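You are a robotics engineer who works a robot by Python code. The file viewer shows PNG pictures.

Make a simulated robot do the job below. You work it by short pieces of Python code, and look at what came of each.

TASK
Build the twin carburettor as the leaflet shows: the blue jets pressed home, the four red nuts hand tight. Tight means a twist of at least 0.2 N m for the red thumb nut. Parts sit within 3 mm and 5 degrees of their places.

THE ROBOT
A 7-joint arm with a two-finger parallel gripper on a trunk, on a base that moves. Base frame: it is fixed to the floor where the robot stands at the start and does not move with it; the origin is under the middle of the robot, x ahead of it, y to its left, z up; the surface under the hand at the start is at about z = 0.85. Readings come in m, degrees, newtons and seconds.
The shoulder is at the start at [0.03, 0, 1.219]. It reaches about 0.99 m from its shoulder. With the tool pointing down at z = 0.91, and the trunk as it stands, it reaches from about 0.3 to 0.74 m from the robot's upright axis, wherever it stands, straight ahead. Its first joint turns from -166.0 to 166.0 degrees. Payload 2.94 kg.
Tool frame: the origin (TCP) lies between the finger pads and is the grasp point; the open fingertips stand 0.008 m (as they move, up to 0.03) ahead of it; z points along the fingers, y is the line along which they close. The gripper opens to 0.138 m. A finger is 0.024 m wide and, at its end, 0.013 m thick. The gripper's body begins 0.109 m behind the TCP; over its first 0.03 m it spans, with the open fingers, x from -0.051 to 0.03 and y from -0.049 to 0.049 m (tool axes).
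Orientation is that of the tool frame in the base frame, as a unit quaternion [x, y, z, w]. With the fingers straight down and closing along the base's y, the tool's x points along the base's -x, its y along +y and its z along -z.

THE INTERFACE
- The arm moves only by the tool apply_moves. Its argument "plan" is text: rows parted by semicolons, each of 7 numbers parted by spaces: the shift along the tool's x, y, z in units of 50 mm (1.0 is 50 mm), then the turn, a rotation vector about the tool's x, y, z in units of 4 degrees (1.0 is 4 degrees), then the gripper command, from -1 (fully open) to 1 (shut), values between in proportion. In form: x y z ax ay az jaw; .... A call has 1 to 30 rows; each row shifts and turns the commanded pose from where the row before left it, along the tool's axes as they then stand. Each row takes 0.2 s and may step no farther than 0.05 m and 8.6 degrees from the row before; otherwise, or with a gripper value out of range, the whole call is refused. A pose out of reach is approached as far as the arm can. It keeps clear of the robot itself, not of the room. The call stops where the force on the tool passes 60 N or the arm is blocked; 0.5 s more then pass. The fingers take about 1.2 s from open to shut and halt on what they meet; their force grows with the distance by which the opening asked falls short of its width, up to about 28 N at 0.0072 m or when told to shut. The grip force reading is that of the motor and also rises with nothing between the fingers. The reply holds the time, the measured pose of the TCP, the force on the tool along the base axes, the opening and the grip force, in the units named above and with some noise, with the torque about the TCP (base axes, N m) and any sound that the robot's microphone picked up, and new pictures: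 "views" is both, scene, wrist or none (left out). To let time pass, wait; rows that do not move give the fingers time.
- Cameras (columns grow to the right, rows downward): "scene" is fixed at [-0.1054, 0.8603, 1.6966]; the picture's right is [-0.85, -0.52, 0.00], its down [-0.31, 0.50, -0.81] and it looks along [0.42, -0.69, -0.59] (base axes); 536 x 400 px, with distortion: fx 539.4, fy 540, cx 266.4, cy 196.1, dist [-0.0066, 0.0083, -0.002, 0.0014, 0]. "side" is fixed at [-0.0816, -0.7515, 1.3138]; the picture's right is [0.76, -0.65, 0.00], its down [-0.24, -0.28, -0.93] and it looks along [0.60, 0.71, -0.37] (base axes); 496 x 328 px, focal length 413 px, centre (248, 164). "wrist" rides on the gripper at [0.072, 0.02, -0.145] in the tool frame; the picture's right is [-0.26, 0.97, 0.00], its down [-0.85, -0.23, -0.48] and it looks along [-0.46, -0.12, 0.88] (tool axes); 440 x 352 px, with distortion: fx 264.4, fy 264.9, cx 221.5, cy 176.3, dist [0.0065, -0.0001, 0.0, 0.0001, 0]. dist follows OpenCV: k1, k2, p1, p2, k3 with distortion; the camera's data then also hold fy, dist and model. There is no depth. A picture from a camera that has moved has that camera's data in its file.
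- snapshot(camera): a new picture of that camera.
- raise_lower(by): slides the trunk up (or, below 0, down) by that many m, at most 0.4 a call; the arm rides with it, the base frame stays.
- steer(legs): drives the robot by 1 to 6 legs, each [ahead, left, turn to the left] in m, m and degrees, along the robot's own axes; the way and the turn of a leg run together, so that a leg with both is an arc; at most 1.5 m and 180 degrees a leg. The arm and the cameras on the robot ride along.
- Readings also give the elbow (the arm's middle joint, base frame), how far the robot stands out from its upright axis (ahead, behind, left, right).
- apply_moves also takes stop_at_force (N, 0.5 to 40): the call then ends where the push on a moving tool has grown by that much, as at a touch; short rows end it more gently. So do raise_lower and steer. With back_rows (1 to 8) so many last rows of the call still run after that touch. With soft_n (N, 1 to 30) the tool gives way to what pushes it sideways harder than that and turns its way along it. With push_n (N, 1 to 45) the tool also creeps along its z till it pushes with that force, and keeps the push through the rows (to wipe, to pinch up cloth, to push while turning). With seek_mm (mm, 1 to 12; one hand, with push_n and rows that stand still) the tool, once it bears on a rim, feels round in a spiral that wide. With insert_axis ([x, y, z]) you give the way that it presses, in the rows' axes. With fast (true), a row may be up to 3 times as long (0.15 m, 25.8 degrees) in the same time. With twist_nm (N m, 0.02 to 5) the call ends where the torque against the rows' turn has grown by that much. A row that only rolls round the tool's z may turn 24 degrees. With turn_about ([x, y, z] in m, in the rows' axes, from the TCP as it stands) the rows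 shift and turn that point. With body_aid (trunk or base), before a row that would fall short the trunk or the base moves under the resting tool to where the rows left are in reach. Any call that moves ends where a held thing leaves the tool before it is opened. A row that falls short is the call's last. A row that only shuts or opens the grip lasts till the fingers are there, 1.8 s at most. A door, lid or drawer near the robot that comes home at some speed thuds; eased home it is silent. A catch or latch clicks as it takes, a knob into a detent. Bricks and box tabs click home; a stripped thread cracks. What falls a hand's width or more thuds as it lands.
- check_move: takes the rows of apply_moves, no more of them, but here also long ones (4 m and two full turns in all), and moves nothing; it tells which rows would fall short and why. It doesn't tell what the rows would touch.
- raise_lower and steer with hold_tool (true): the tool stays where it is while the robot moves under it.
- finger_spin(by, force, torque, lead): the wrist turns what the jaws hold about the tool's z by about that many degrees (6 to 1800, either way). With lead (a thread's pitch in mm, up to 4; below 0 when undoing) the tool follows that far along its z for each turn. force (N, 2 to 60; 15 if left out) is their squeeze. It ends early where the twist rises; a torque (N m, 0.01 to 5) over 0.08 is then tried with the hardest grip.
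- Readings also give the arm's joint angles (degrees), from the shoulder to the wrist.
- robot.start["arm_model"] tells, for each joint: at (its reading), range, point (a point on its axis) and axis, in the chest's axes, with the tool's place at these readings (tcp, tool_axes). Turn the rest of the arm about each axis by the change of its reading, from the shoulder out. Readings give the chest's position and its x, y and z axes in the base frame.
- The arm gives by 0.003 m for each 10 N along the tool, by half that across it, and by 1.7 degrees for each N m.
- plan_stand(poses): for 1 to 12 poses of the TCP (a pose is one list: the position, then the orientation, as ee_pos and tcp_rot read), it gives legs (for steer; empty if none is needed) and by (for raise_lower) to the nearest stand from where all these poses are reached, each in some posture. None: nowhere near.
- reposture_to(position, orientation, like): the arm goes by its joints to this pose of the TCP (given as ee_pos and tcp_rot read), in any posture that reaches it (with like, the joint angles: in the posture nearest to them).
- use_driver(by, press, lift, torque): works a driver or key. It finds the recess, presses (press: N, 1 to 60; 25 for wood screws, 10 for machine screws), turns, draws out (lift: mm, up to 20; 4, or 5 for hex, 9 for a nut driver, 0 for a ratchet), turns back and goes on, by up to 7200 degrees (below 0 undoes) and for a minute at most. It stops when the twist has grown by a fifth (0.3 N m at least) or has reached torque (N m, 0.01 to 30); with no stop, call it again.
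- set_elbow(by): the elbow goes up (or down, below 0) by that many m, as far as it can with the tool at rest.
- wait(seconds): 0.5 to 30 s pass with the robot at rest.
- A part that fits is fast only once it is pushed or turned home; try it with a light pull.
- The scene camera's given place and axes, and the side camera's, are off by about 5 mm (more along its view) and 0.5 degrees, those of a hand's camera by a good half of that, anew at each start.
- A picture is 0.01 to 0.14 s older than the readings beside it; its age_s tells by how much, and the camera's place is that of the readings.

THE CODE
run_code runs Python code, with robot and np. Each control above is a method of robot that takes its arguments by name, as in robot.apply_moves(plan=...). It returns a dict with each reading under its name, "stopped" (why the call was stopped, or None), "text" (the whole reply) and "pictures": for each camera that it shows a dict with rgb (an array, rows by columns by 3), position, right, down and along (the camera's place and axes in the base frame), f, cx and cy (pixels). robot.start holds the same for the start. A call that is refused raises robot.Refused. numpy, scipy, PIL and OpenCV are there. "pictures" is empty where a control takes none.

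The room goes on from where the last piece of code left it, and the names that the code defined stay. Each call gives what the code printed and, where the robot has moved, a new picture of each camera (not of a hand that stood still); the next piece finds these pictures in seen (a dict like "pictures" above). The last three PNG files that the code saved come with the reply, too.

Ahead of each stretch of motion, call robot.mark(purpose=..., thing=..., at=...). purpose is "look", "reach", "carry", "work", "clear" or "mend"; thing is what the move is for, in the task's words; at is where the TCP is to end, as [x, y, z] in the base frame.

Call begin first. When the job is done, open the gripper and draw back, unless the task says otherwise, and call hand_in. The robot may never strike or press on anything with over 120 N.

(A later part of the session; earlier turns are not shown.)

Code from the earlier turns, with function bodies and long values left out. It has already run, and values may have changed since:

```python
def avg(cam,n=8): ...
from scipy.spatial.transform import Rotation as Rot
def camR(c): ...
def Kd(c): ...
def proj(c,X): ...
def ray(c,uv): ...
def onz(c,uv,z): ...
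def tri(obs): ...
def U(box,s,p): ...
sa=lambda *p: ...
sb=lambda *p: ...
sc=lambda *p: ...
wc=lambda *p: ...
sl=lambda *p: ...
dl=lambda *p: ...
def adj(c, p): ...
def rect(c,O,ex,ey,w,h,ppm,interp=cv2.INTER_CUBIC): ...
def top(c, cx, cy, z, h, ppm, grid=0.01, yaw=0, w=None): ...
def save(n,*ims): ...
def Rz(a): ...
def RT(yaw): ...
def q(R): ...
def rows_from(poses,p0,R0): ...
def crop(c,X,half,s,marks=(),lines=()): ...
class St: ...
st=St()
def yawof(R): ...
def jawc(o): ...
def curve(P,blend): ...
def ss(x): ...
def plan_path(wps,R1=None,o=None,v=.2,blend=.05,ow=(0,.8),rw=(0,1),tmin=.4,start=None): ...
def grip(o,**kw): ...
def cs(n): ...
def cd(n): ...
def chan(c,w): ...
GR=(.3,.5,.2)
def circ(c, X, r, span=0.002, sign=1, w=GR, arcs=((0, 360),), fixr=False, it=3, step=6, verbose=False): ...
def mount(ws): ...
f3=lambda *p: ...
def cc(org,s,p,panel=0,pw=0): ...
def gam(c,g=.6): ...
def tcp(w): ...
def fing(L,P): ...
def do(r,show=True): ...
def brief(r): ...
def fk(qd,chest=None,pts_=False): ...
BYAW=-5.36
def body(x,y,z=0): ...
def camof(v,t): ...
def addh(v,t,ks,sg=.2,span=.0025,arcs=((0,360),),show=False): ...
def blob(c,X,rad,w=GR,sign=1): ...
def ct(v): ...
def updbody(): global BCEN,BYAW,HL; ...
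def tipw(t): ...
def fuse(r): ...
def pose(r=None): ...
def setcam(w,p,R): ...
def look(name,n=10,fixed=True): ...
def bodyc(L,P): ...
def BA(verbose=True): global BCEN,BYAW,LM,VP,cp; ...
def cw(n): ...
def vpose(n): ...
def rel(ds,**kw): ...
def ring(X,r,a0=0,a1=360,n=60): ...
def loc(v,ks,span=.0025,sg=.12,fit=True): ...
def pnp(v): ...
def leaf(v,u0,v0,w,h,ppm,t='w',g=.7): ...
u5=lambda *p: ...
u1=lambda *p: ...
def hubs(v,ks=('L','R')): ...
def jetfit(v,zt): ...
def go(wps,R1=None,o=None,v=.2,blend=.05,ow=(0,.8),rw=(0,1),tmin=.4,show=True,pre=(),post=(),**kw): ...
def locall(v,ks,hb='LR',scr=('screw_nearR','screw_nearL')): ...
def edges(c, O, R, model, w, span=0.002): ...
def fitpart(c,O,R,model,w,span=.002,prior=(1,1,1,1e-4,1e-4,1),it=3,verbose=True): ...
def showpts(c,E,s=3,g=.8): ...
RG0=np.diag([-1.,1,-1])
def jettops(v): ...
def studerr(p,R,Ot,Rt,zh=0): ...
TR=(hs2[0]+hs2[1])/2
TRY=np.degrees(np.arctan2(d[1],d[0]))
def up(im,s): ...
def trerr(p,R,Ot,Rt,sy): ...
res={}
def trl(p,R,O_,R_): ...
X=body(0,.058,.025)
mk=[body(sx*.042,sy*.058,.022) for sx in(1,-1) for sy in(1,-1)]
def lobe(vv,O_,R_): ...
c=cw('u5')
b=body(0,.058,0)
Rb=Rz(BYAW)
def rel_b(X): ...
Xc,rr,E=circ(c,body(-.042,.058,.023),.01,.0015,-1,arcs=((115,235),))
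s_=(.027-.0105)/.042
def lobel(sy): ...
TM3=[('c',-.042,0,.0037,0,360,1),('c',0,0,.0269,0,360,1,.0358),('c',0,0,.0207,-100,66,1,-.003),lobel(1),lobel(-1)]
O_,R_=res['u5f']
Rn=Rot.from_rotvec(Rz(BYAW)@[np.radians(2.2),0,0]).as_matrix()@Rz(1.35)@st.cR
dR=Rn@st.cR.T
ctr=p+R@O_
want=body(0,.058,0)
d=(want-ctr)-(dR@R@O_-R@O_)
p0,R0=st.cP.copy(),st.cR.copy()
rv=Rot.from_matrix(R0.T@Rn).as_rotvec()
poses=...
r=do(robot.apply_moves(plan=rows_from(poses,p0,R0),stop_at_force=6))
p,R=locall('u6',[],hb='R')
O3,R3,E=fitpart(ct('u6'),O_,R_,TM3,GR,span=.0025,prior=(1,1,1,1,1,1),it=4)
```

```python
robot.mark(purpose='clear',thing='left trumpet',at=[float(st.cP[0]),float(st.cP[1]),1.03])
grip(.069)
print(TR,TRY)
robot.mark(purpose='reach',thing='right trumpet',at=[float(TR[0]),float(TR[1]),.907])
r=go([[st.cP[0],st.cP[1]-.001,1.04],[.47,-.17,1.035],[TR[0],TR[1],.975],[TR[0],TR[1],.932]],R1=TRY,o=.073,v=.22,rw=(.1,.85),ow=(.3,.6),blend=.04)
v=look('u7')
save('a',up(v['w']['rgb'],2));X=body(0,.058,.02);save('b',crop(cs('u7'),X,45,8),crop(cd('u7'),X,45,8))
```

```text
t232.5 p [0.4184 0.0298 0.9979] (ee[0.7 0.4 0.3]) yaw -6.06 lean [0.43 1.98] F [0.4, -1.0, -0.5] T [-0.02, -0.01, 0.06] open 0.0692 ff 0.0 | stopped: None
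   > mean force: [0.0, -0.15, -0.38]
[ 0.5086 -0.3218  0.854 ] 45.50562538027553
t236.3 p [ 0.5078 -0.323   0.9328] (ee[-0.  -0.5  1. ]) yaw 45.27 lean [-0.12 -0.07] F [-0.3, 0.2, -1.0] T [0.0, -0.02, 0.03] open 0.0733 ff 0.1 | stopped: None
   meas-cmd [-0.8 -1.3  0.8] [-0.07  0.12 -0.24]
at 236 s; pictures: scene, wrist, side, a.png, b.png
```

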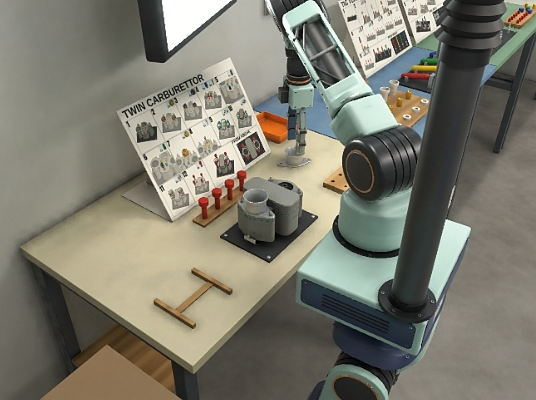

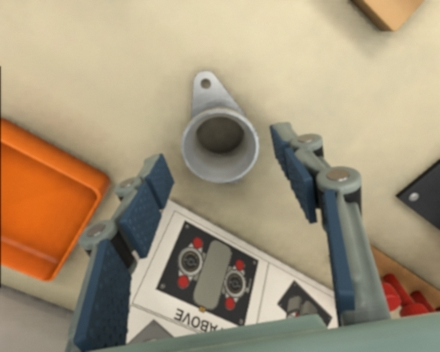

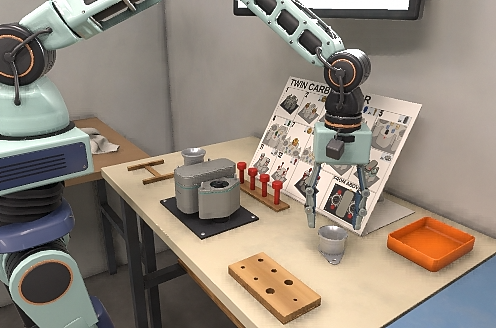

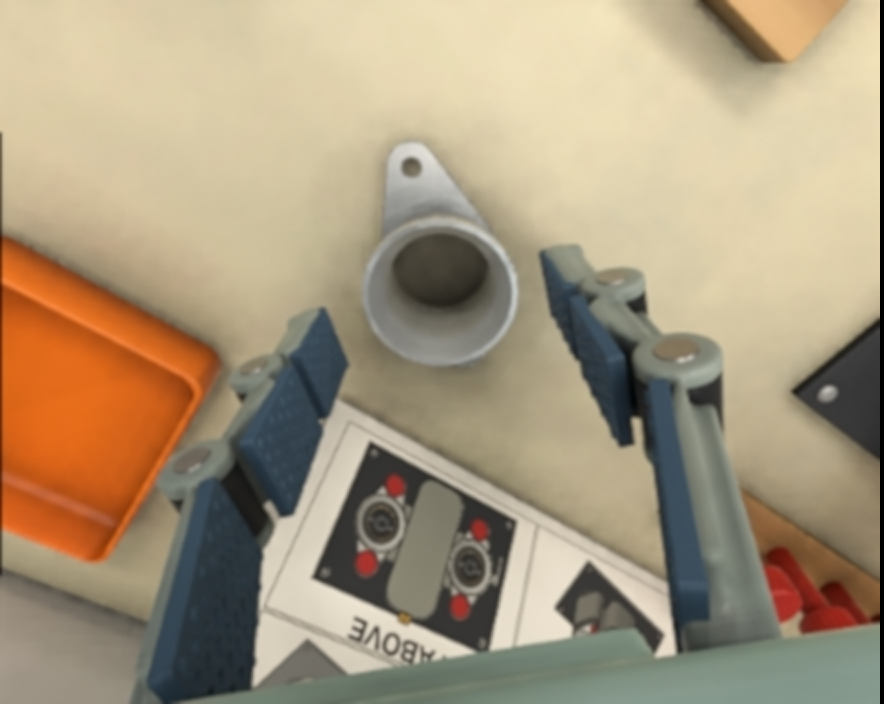

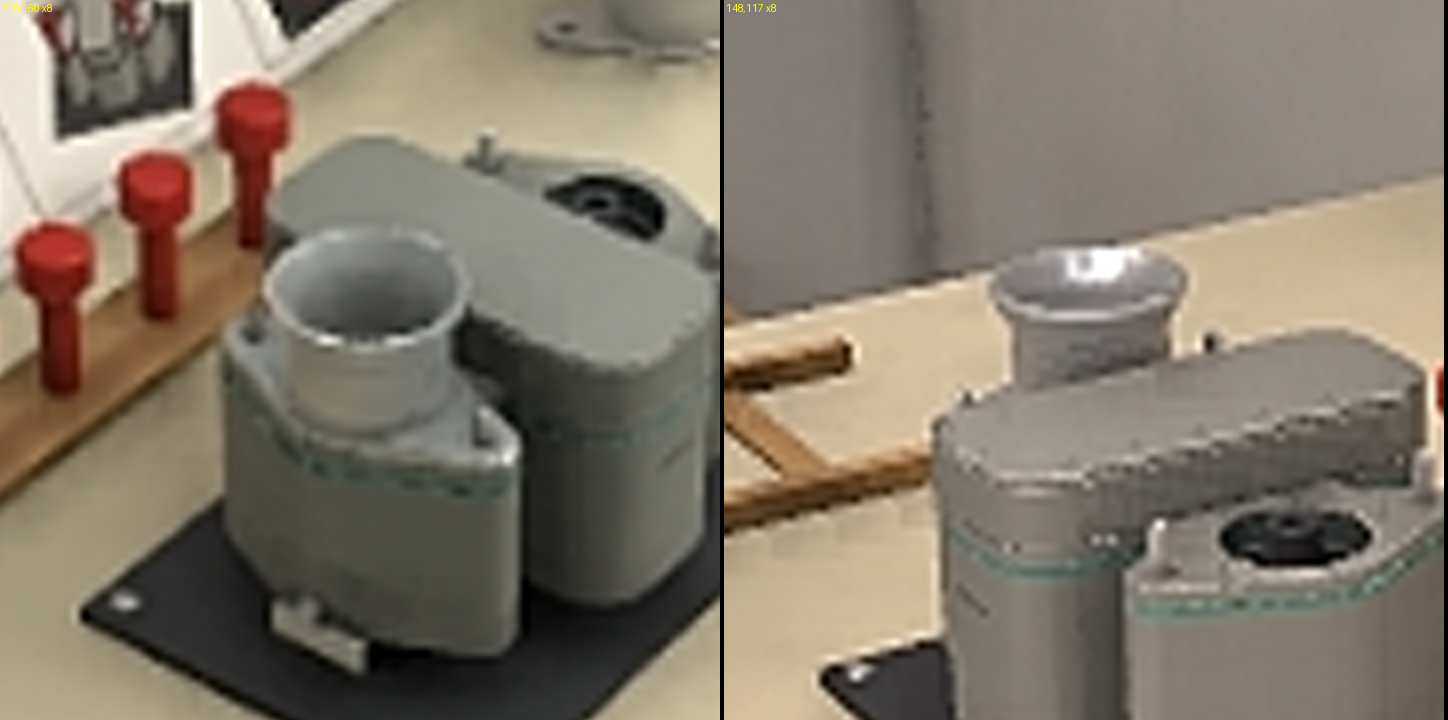

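```python
O_,R_,E=fitpart(ct('u7'),np.array([-.001,.001,.0785]),RG0,TM3[:3],GR,span=.003,prior=(1,1,1,1e-4,1e-4,1),it=5)
p,R=pose();print('world',p+R@O_,'yaw',np.degrees(np.arctan2((R@R_)[1,0],(R@R_)[0,0])))
print('tool-frame yaw',np.degrees(R_[1,0]))
c=ct('u7');a=np.radians(np.arange(0,360,10));N=np.c_[np.cos(a),np.sin(a),0*a]
save('a',crop(c,[215,130],70,6,lines=trl(np.zeros(3),np.eye(3),O_,R_)))
```

```text
fit [-0.0023 -0.0004  0.0799] rot [-0.   -0.    0.12] dr 0.11 n 106 rms 0.23 [(np.int64(0), 0.05), (np.int64(1), -0.14), (np.int64(2), 0.24)]
world [ 0.5096 -0.3218  0.8529] yaw 45.39344058539121
tool-frame yaw 0.12459198205786512
at 236 s; pictures: a.png
```

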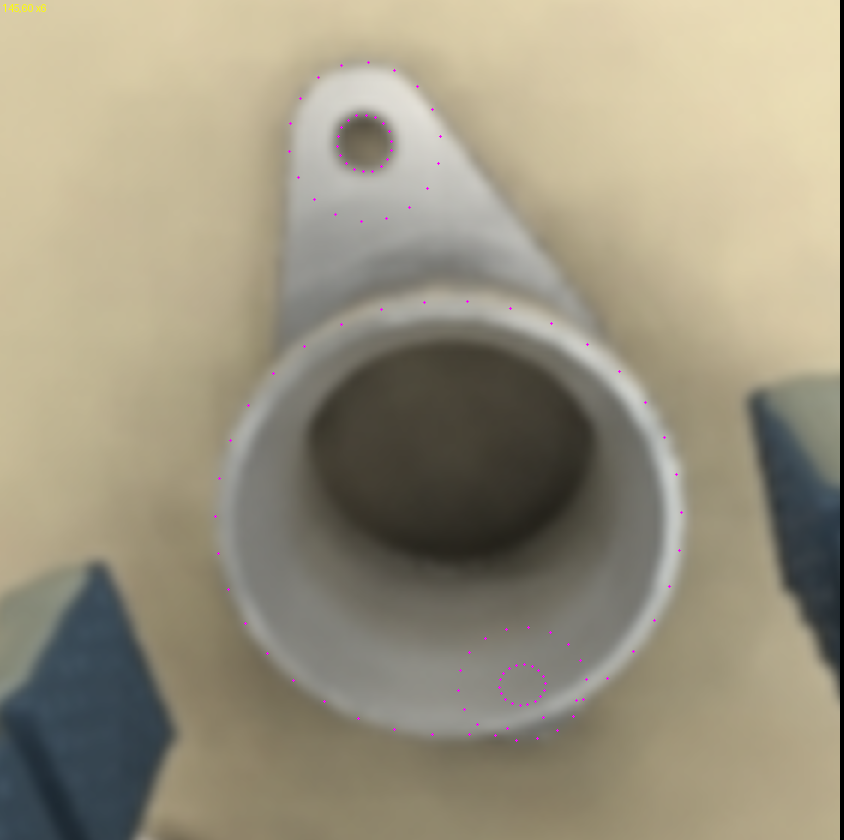

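```python
d=R@O_;print(d)
r=go([[st.cP[0]+d[0]*.85,st.cP[1]+d[1]*.85,.9075]],v=.05,tmin=.8,stop_at_force=8)
grip(.051)
v=look('u8')
O_,R_,E=fitpart(ct('u8'),np.array([-.0005,0,.053]),RG0,TM3[:3],GR,span=.003,prior=(1,1,1,1,1,1),it=5)
print(np.degrees(R_[:2,2]),np.degrees(R_[1,0]))
save('a',crop(ct('u8'),[215,135],70,6,lines=trl(np.zeros(3),np.eye(3),O_,R_)))
```

```text
[ 0.0017  0.0012 -0.0799]
t237.9 p [ 0.5073 -0.3219  0.9088] (ee[-0.4 -0.1  0.5]) yaw 45.24 lean [-0.16 -0.05] F [0.4, 0.9, 0.2] T [0.0, -0.01, -0.02] open 0.0733 ff 0.1 | stopped: None
   meas-cmd [-2.8 -1.1  1.3] [-0.05  0.16 -0.27]
t238.4 p [ 0.5073 -0.3219  0.9088] (ee[-0.4 -0.1  0.5]) yaw 45.24 lean [-0.15 -0.05] F [0.2, 0.0, -0.3] T [0.01, -0.01, 0.01] open 0.0583 ff 17.6 | stopped: None
   > mean force: [-0.06, 0.15, -0.08]
fit [-0.0008 -0.0001  0.0552] rot [0.09 0.17 0.01] dr 0.16 n 94 rms 0.19 [(np.int64(0), 0.02), (np.int64(1), -0.09), (np.int64(2), 0.11)]
[-0.1702 -0.0926] 0.006773879797181494
at 238 s; pictures: scene, wrist, side, a.png
```

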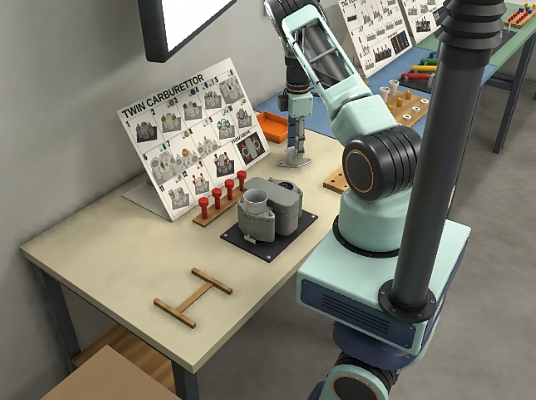

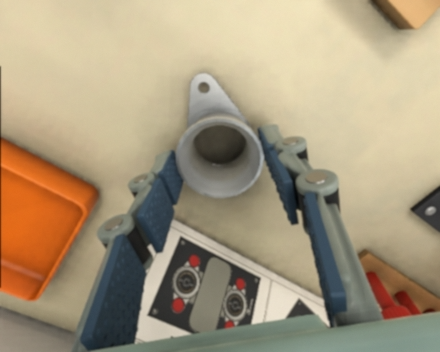

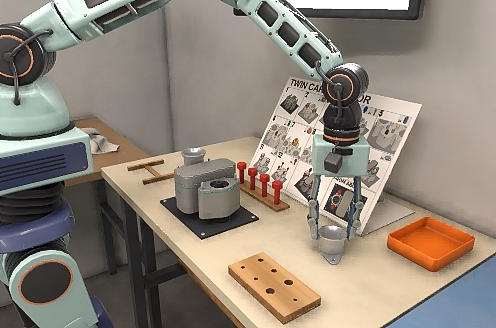

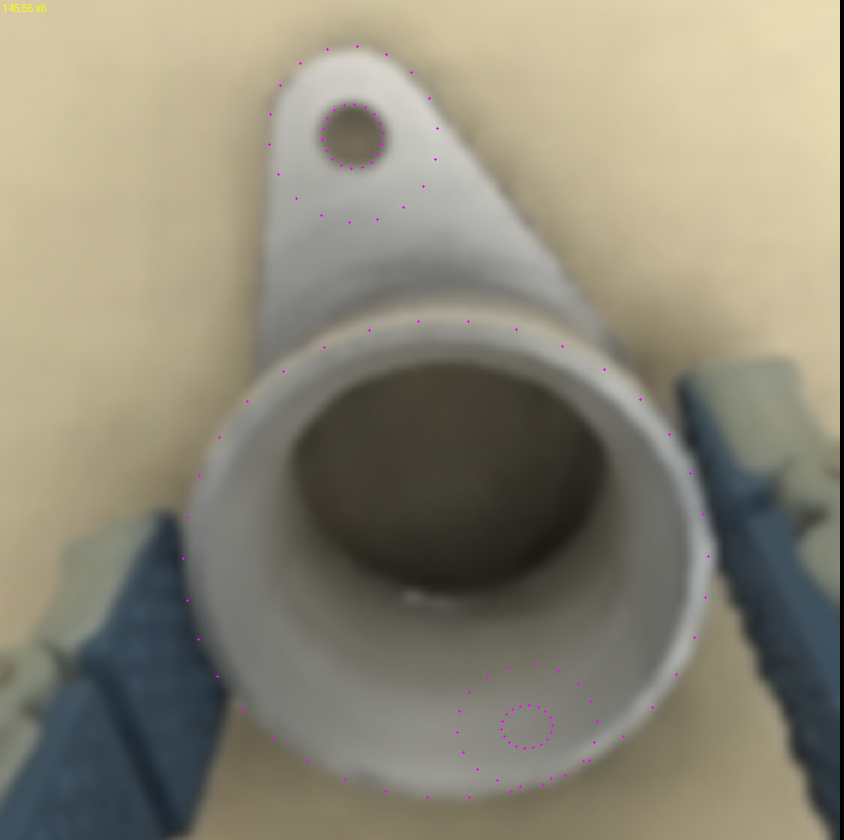

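```python
Ot,Rt=O_,R_
yw=BYAW
tgt=body(0,-.058,0); tgt[:2]-=(RT(yw)@Ot)[:2]; tgt[2]=1.0195
robot.mark(purpose='carry',thing='right trumpet',at=[float(tgt[0]),float(tgt[1]),.9995])
r=go([[.507,-.318,.965],[.44,-.18,1.04],[tgt[0],tgt[1],1.04],tgt],R1=yw,v=.2,rw=(.1,.85),blend=.04)
v=look('u9')
p,R=locall('u9',[],hb='LR')
O3,R3,E=fitpart(ct('u9'),Ot,Rt,TM3,GR,span=.0025,prior=(1,1,1,1,1,1),it=5);trerr(p,R,O3,R3,-1)
X=body(0,-.058,.025)
save('a',crop(cs('u9'),X,32,11,marks=mk,lines=trl(p,R,O3,R3)),crop(cd('u9'),X,32,11,marks=mk,lines=trl(p,R,O3,R3)))
save('c',crop(cw('u9'),[215,135],70,7,marks=mk,lines=trl(p,R,O3,R3)))
```

```text
t241.4 p [ 0.4335 -0.1615  1.0392] (ee[-0.2  0.4 -0.4]) yaw -1.15 lean [ 0.46 -0.43] F [-0.7, 0.4, 0.6] T [-0.03, -0.04, 0.02] open 0.0513 ff 0.1 | stopped: stopped in row 13: the held thing left the tool; the commanded pose is now the measured one
   > stopped in row 13: the held thing left the tool; the commanded pose is now the measured one
   meas-cmd [-0.8 -0.4  0.8] [-0.44 -0.45  2.48]
hubL d 8.20 [0. 0.] 0 BAD | hubR d 8.31 [-0.2  0.8] 60  | 

pnp cost 0.5 tcp [ 0.4337 -0.1621  1.0391] vis-read [ 0.19 -0.62 -0.03] vis-cmd [-0.58 -0.98  0.75] lean [ 0.48 -0.49]
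fit [0.0023 0.0005 0.0471] rot [-2.79 -4.02  3.09] dr 0.38 n 88 rms 0.85 [(np.int64(0), -0.03), (np.int64(1), -0.15), (np.int64(2), -0.12), (np.int64(3), -0.7), (np.int64(4), -0.15)]
1 [ 22.29 -71.92  61.69]  -1 [ 22.22 -82.64  55.49]  
centre [ 22.26 -77.28  58.59] yaw err 7.32 tilt [-4.34  3.15]
at 241 s; pictures: scene, wrist, side, a.png, c.png
```

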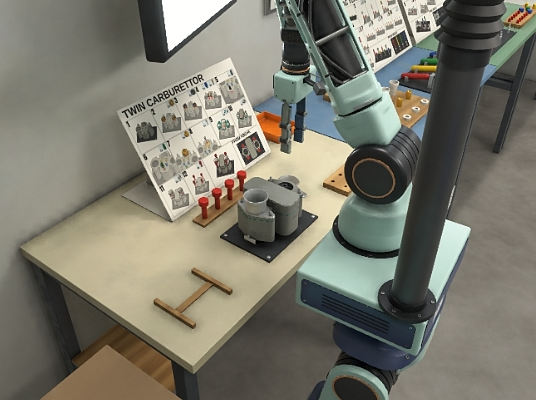

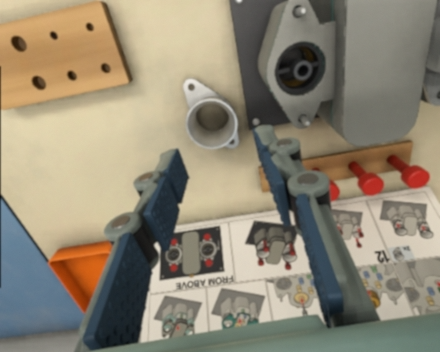

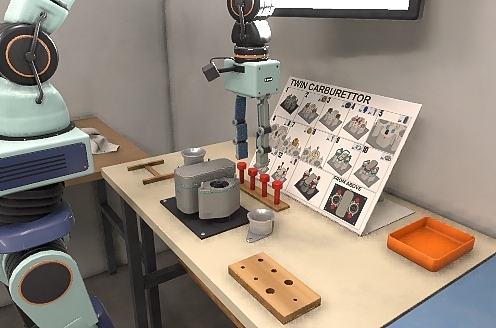

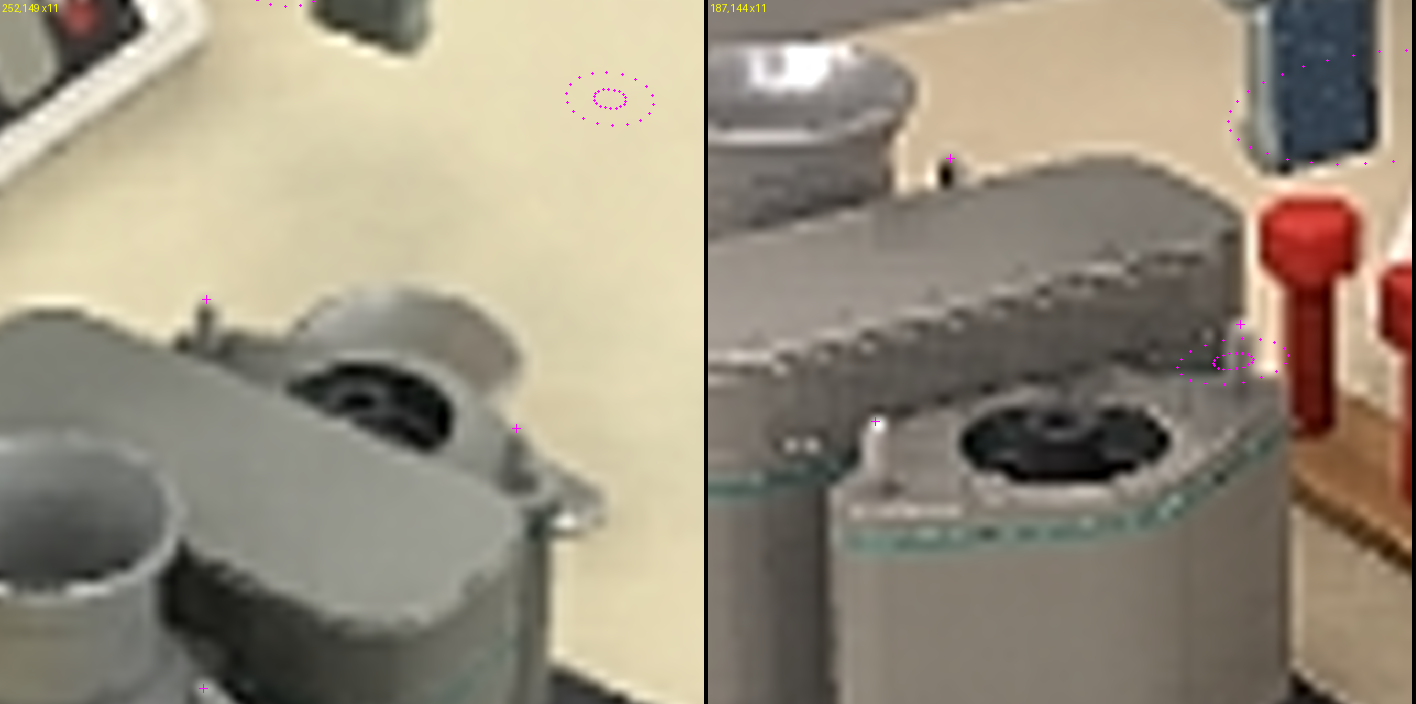

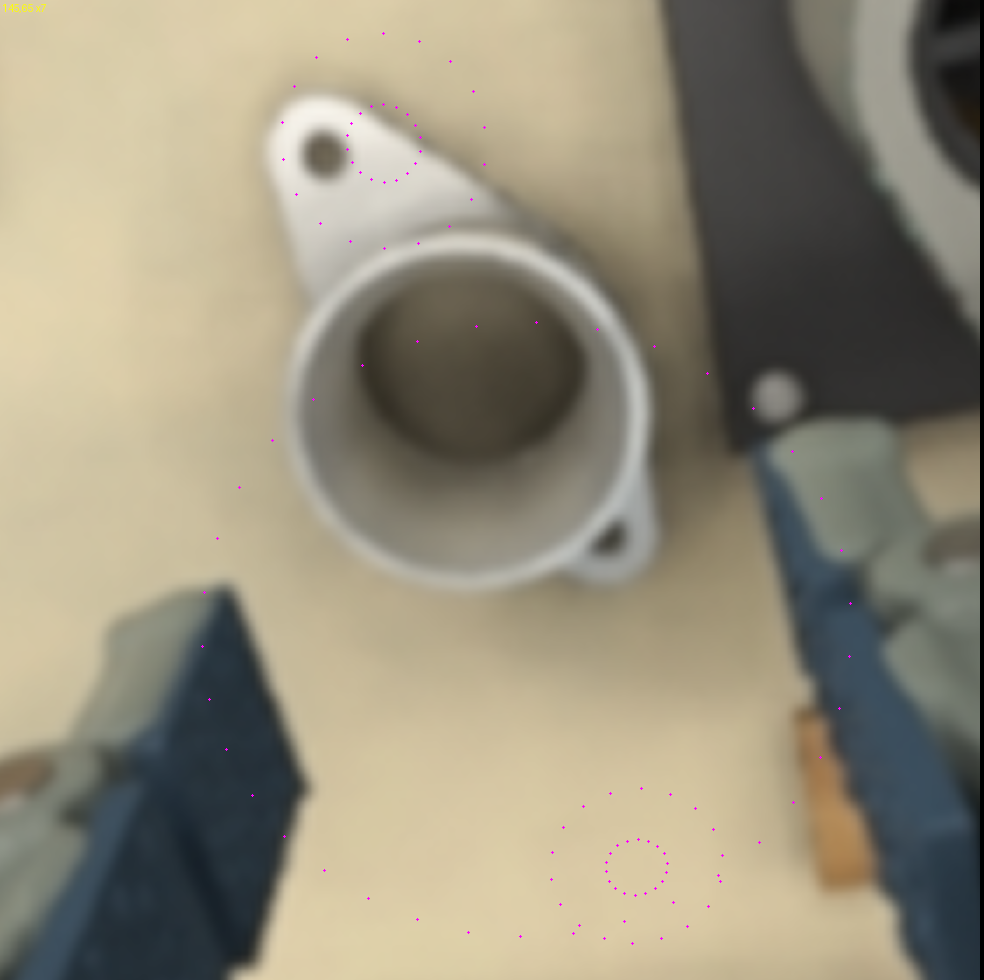

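```python
print(st.log[-1]['text'])
c=cw('u9');p,R=vpose('u9')
h1=onz(c,np.array([145+324/7,65+155/7]),.853);h2=onz(c,np.array([145+607/7,65+538/7]),.853);print(h1,h2,np.linalg.norm(h1-h2))
yw=np.degrees(np.arctan2(*(h2-h1)[1::-1]));print(yw)
O_,R_,E=fitpart(c,(h1+h2)/2,Rz(yw),TM3[:3],GR,span=.002,prior=(1,1,1,1,1,1),it=5)
TR2=O_;TRY2=np.degrees(np.arctan2(R_[1,0],R_[0,0]));print(TR2,TRY2,np.degrees(R_[:2,2]))
save('a',crop(c,[230,110],90,5,lines=trl(np.zeros(3),np.eye(3),O_,R_)),crop(cd('u9'),O_,60,7,lines=trl(np.zeros(3),np.eye(3),O_,R_)))
# finger outline from the earlier side picture
c=cd('u8');p8,R8=vpose('u8')
L=[[p8+R8@[0,y,z] for y in np.arange(-.07,.071,.01)] for z in np.arange(-.12,.031,.01)]
save('b',crop(c,p8+[0,0,.04],60,8,lines=L))
```

```text
time_s: 241.4
ee_pos: [0.4333, -0.1611, 1.0388]
tcp_rot: [0.01, 1.0, -0.004, 0.004]
force: [-0.7, 0.4, 0.6]
torque: [-0.03, -0.04, 0.02]
opening: 0.0513
finger_force: 0.1
joint angles: [-1.4, 30.7, -51.9, 115.9, 32.7, 48.2, -68.0]
elbow: [0.3101, 0.0985, 1.522]
joints allow a turn about the tool's z of: [270.0, -180.0]
trunk travel left (down, up): [-0.442, 0.012]
robot x, y, heading: [0.0836, 0.1181, 0.1]
stands out: [0.404, 0.283, 0.283, 0.328]
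chest position: [0.0796, 0.12, 1.2212]
chest axes: [[1.0, -0.0017, 0.0002], [0.0017, 1.0, -0.0004], [-0.0002, 0.0004, 1.0]]
stopped in row 13: the held thing left the tool; the commanded pose is now the measured one
[ 0.4097 -0.1915  0.853 ] [ 0.4898 -0.1639  0.853 ] 0.08474543445662741
19.042314547042714
fit [ 0.4494 -0.1785  0.8529] rot [-0.81 -0.22 -0.67] dr -0.21 n 118 rms 0.28 [(np.int64(0), 0.22), (np.int64(1), -0.13), (np.int64(2), 0.23)]
[ 0.4494 -0.1785  0.8529] 18.376370334851988 [-0.4626  0.6939]
at 241 s; pictures: a.png, b.png
```

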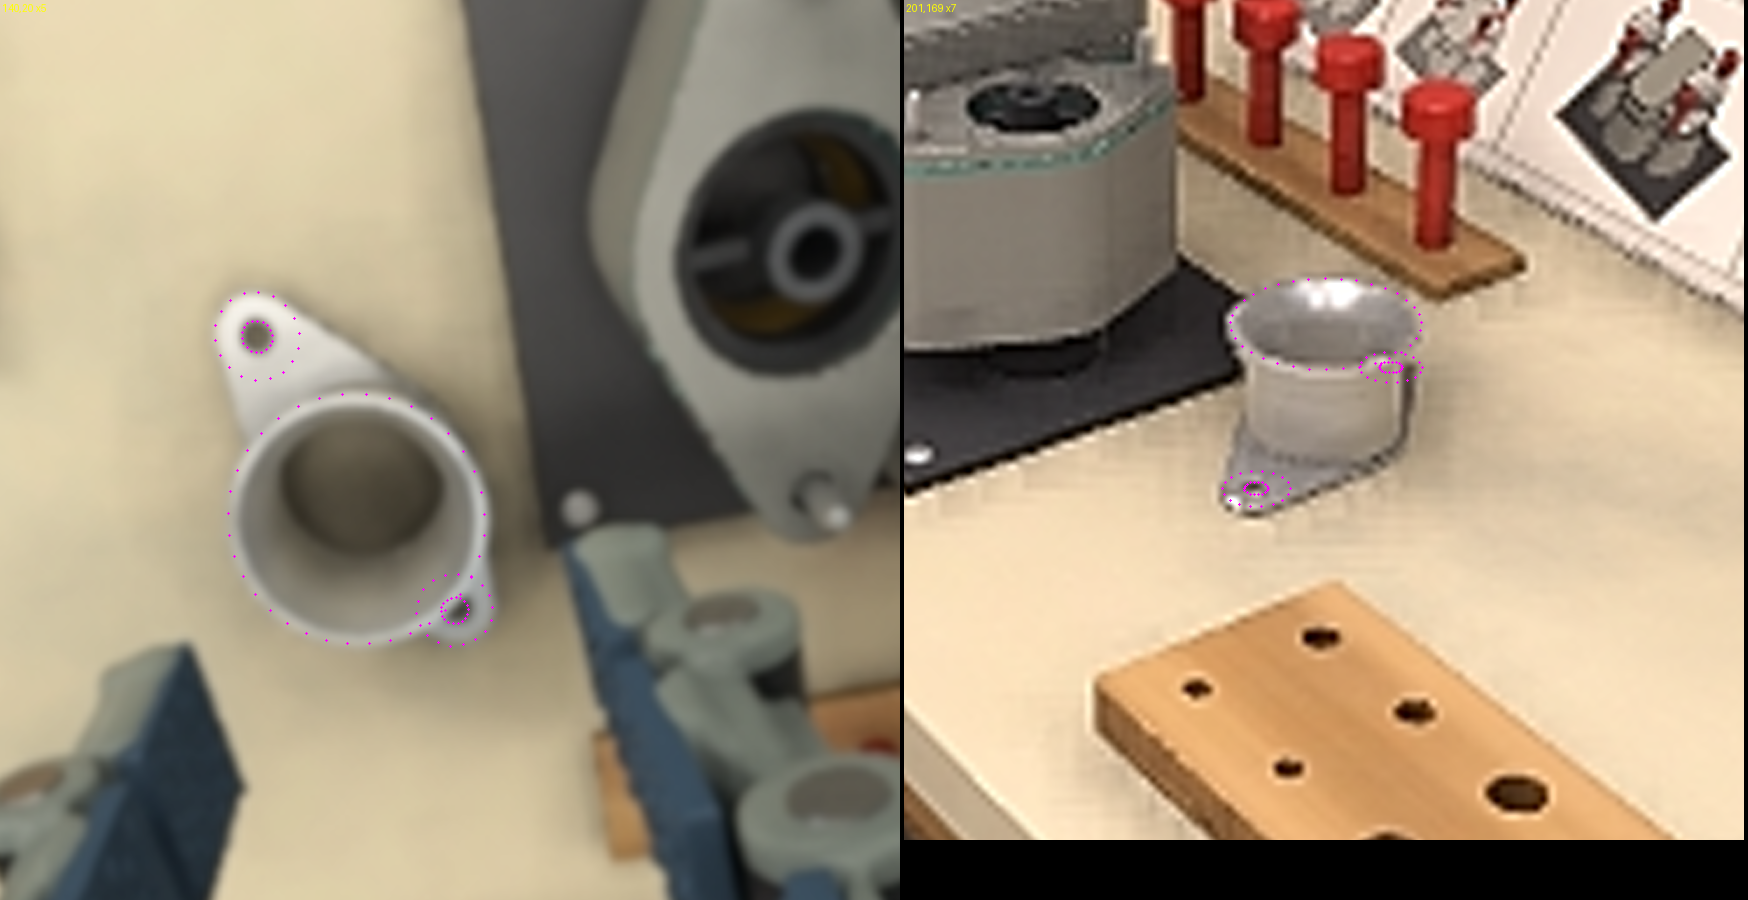

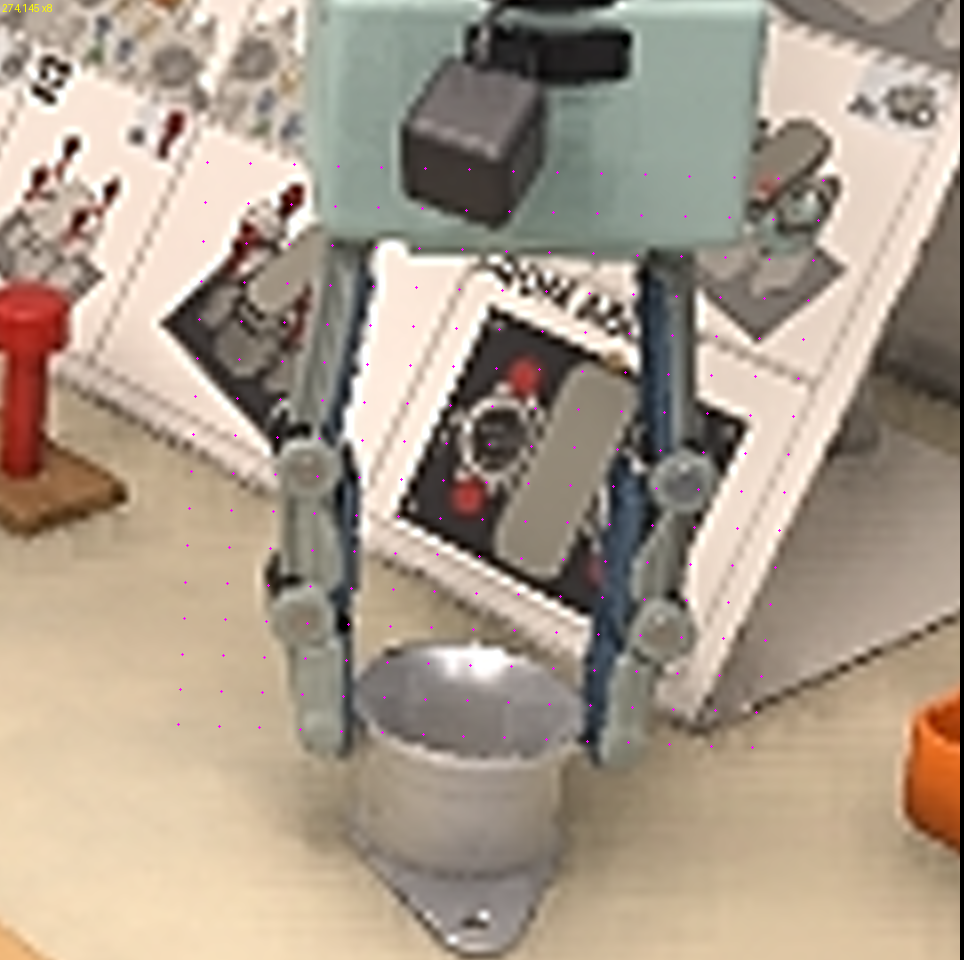

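```python
st.cP,st.cR=np.array(st.log[-1]['ee_pos']),Rot.from_quat(st.log[-1]['tcp_rot']).as_matrix();st.jaw=.051
off=np.array(vpose('u9')[0])-pose()[0]
tgt=TR2-off;tgt[2]=.918
robot.mark(purpose='mend',thing='right trumpet',at=[float(tgt[0]),float(tgt[1]),.901])
r=go([[tgt[0],tgt[1],.99],tgt],R1=TRY2,o=.073,v=.15,rw=(0,.6),ow=(0,.4),blend=.03)
v=look('u10')
O_,R_,E=fitpart(ct('u10'),np.array([0,0,.065]),RG0,TM3[:3],GR,span=.003,prior=(1,1,1,1e-4,1e-4,1),it=5)
print(np.degrees(R_[1,0]))
save('a',crop(ct('u10'),[215,135],70,6,lines=trl(np.zeros(3),np.eye(3),O_,R_)))
```

```text
t243.4 p [ 0.4499 -0.1778  0.9169] (ee[0.4 1.2 0.8]) yaw 18.76 lean [0.01 0.23] F [-1.0, 0.1, 0.6] T [0.02, -0.04, 0.01] open 0.0728 ff 0.1 | stopped: None
   meas-cmd [ 0.7  0.1 -1.1] [ 0.23 -0.01  0.38]
fit [0.001  0.0009 0.0648] rot [-0.   0.   0.3] dr 0.10 n 110 rms 0.24 [(np.int64(0), 0.15), (np.int64(1), -0.14), (np.int64(2), 0.22)]
0.2961248202109382
at 243 s; pictures: scene, wrist, side, a.png
```

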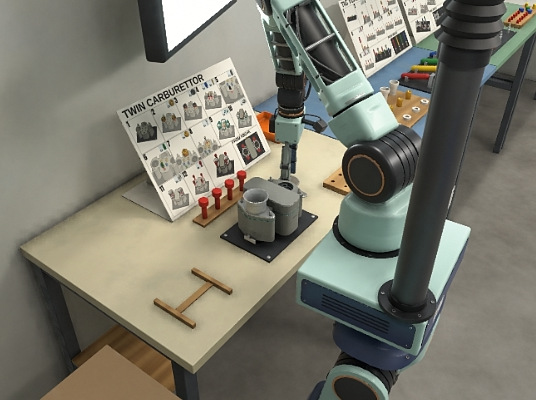

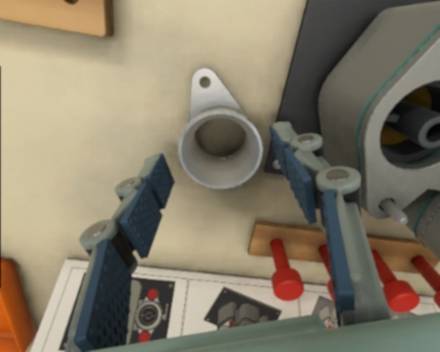

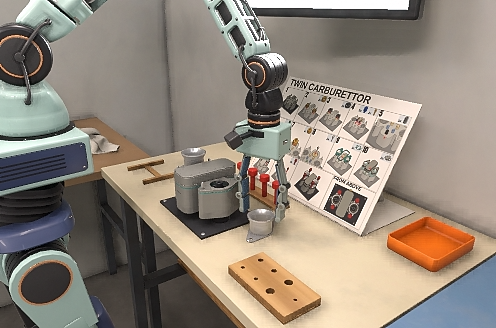

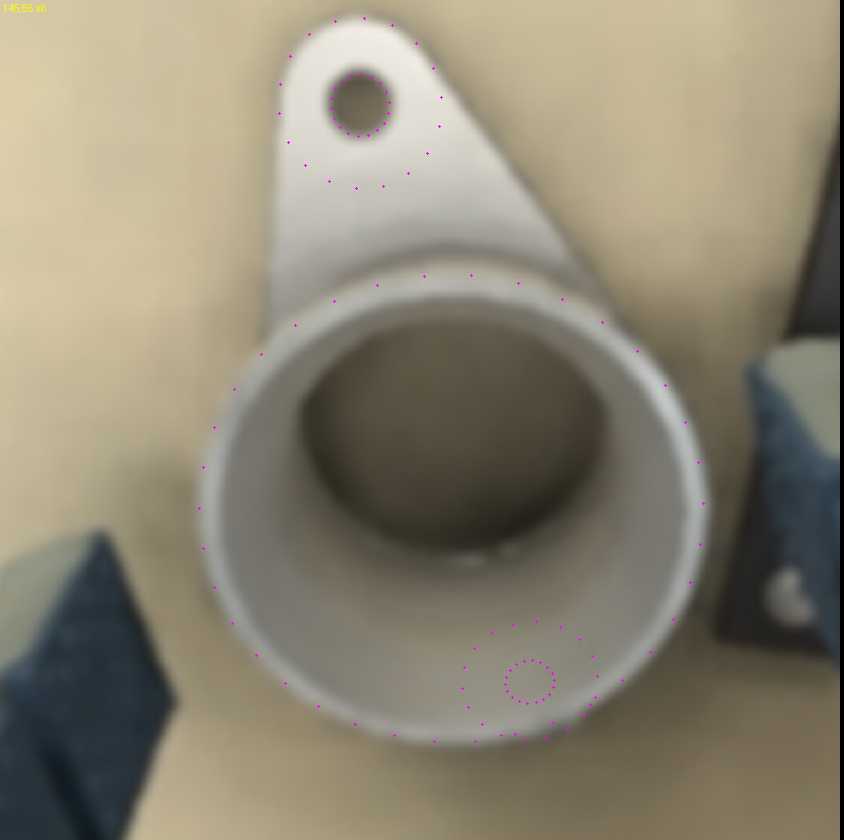

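```python
d=pose()[1]@O_;print(d)
r=rel([[d[0],d[1],-.0168]],v=.05,tmin=.6,stop_at_force=8)
grip(.051)
v=look('u11')
def tfit(vv,O0,R0=RG0,m=TM3[:3]):
    O_,R_,E=fitpart(ct(vv),O0,R0,m,GR,span=.0025,prior=(1,1,1,1,1,1),it=5)
    print('  tilt',np.round(np.degrees(R_[:2,2]),2),'yaw %.2f'%np.degrees(R_[1,0]),'rim',np.round((O_+R_@[0,0,.0358])*1000,1));return O_,R_
O_,R_=tfit('u11',np.array([0,0,.048]))
r=rel([[0,0,.03]],v=.05,tmin=1.0)
v=look('u12')
O2,R2=tfit('u12',O_,R_)
save('a',crop(ct('u11'),[215,140],70,5,lines=trl(np.zeros(3),np.eye(3),O_,R_)),crop(ct('u12'),[215,140],70,5,lines=trl(np.zeros(3),np.eye(3),O2,R2)))
```

```text
[-0.0012  0.0008 -0.0648]
t244.6 p [ 0.4498 -0.1782  0.9011] (ee[-0.4  0.3  1.2]) yaw 18.74 lean [-0.03  0.19] F [-0.2, 0.0, 0.2] T [0.0, 0.02, -0.02] open 0.0728 ff 0.1 | stopped: None
   meas-cmd [ 1.9 -1.2 -0.1] [0.19 0.03 0.37]
t245.7 p [ 0.4497 -0.1783  0.9014] (ee[-0.4  0.4  1.1]) yaw 18.74 lean [-0.02  0.19] F [0.0, -0.1, 0.3] T [-0.04, -0.04, 0.0] open 0.0582 ff 21.8 | stopped: None
   > mean force: [-0.14, -0.1, 0.44]
fit [ 0.0002 -0.0002  0.0487] rot [-0.18  0.66  0.05] dr 0.22 n 97 rms 0.17 [(np.int64(0), 0.03), (np.int64(1), -0.07), (np.int64(2), 0.11)]
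  tilt [-0.66  0.18] yaw 0.05 rim [-0.2 -0.1 12.9]
t247.2 p [ 0.4468 -0.1782  0.9308] (ee[-0.2 -0.2 -0.4]) yaw 18.70 lean [-0.    0.18] F [0.4, -0.6, -0.3] T [0.01, -0.02, 0.04] open 0.0582 ff 21.7 | stopped: None
   meas-cmd [-1.1 -1.2 -0.4] [0.18 0.   0.32]
fit [ 0.0002 -0.0002  0.0494] rot [0.31 0.41 0.14] dr 0.39 n 93 rms 0.17 [(np.int64(0), 0.07), (np.int64(1), -0.08), (np.int64(2), 0.14)]
  tilt [-1.07 -0.13] yaw 0.19 rim [-0.4 -0.2 13.6]
at 247 s; pictures: scene, wrist, side, a.png
```

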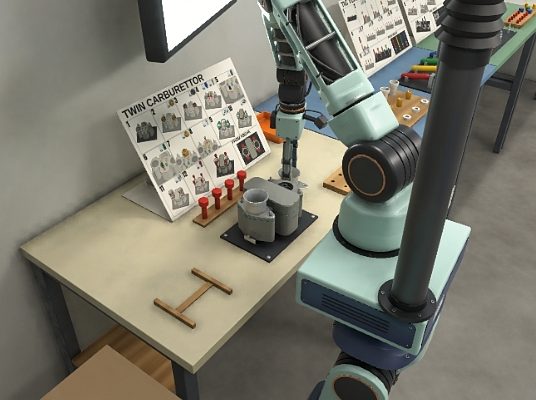

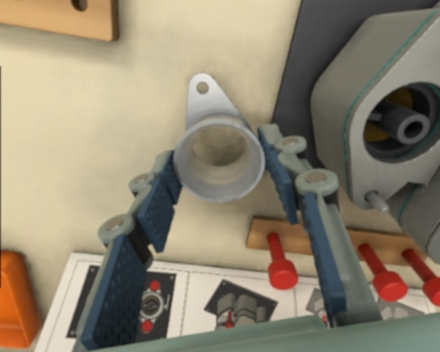

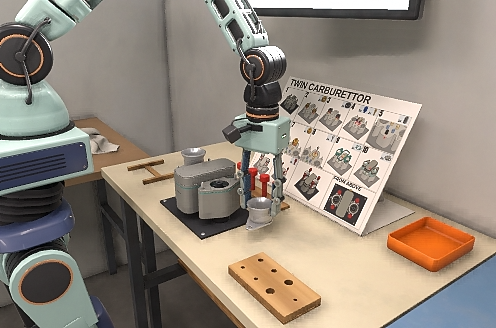

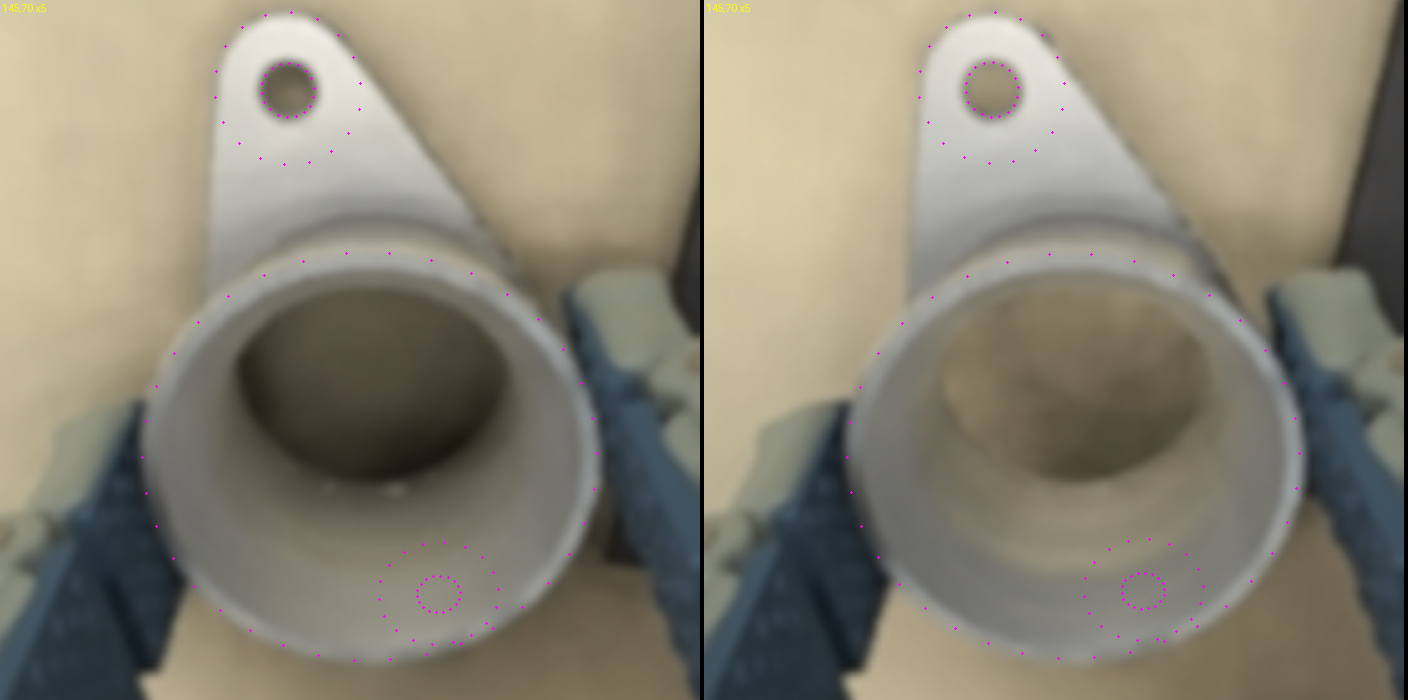

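```python
Ot,Rt=O_,R_
yw=BYAW
tgt=body(0,-.058,0); tgt[:2]-=(RT(yw)@Ot)[:2]; tgt[2]=1.0125
robot.mark(purpose='carry',thing='right trumpet',at=[float(tgt[0]),float(tgt[1]),.993])
r=go([[.445,-.174,1.028],[tgt[0],tgt[1],1.028],tgt],R1=yw,v=.1,rw=(.15,.85),blend=.035)
v=look('u13')
p,R=locall('u13',[],hb='R')
O3,R3=tfit('u13',Ot,Rt,TM3);trerr(p,R,O3,R3,-1)
X=body(0,-.058,.025)
save('a',crop(cs('u13'),X,32,11,marks=mk,lines=trl(p,R,O3,R3)),crop(cd('u13'),X,32,11,marks=mk,lines=trl(p,R,O3,R3)))
save('c',crop(cw('u13'),[215,135],70,7,marks=mk,lines=trl(p,R,O3,R3)))
```

```text
t250.4 p [ 0.4099 -0.084   1.0114] (ee[-0.5  0.2 -0. ]) yaw -4.75 lean [-0.06  0.36] F [0.3, 0.9, -0.1] T [0.01, 0.04, 0.0] open 0.0582 ff 22.2 | stopped: None
   meas-cmd [ 0.1  0.5 -1.1] [0.36 0.06 0.52]
screw_nearR [ 0.  -0.4] | hubR d 8.82 [-0.9  0.3] 60  | 

pnp cost 1.3 tcp [ 0.4104 -0.0842  1.0119] vis-read [ 0.5  -0.17  0.49] vis-cmd [ 0.59  0.28 -0.6 ] lean [-0.04  0.35]
fit [-0.0001 -0.0012  0.0487] rot [-1.74 -0.76 -1.26] dr 0.09 n 134 rms 0.39 [(np.int64(0), 0.09), (np.int64(1), -0.14), (np.int64(2), 0.43), (np.int64(3), -0.14), (np.int64(4), -0.53)]
  tilt [0.08 1.92] yaw -1.19 rim [-0.1  0.  12.9]
1 [ 0.78 -0.93 29.83]  -1 [ 0.88  0.09 29.77]  
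centre [ 0.83 -0.42 29.8 ] yaw err -0.70 tilt [0.12 1.56]
at 250 s; pictures: scene, wrist, side, a.png, c.png
```

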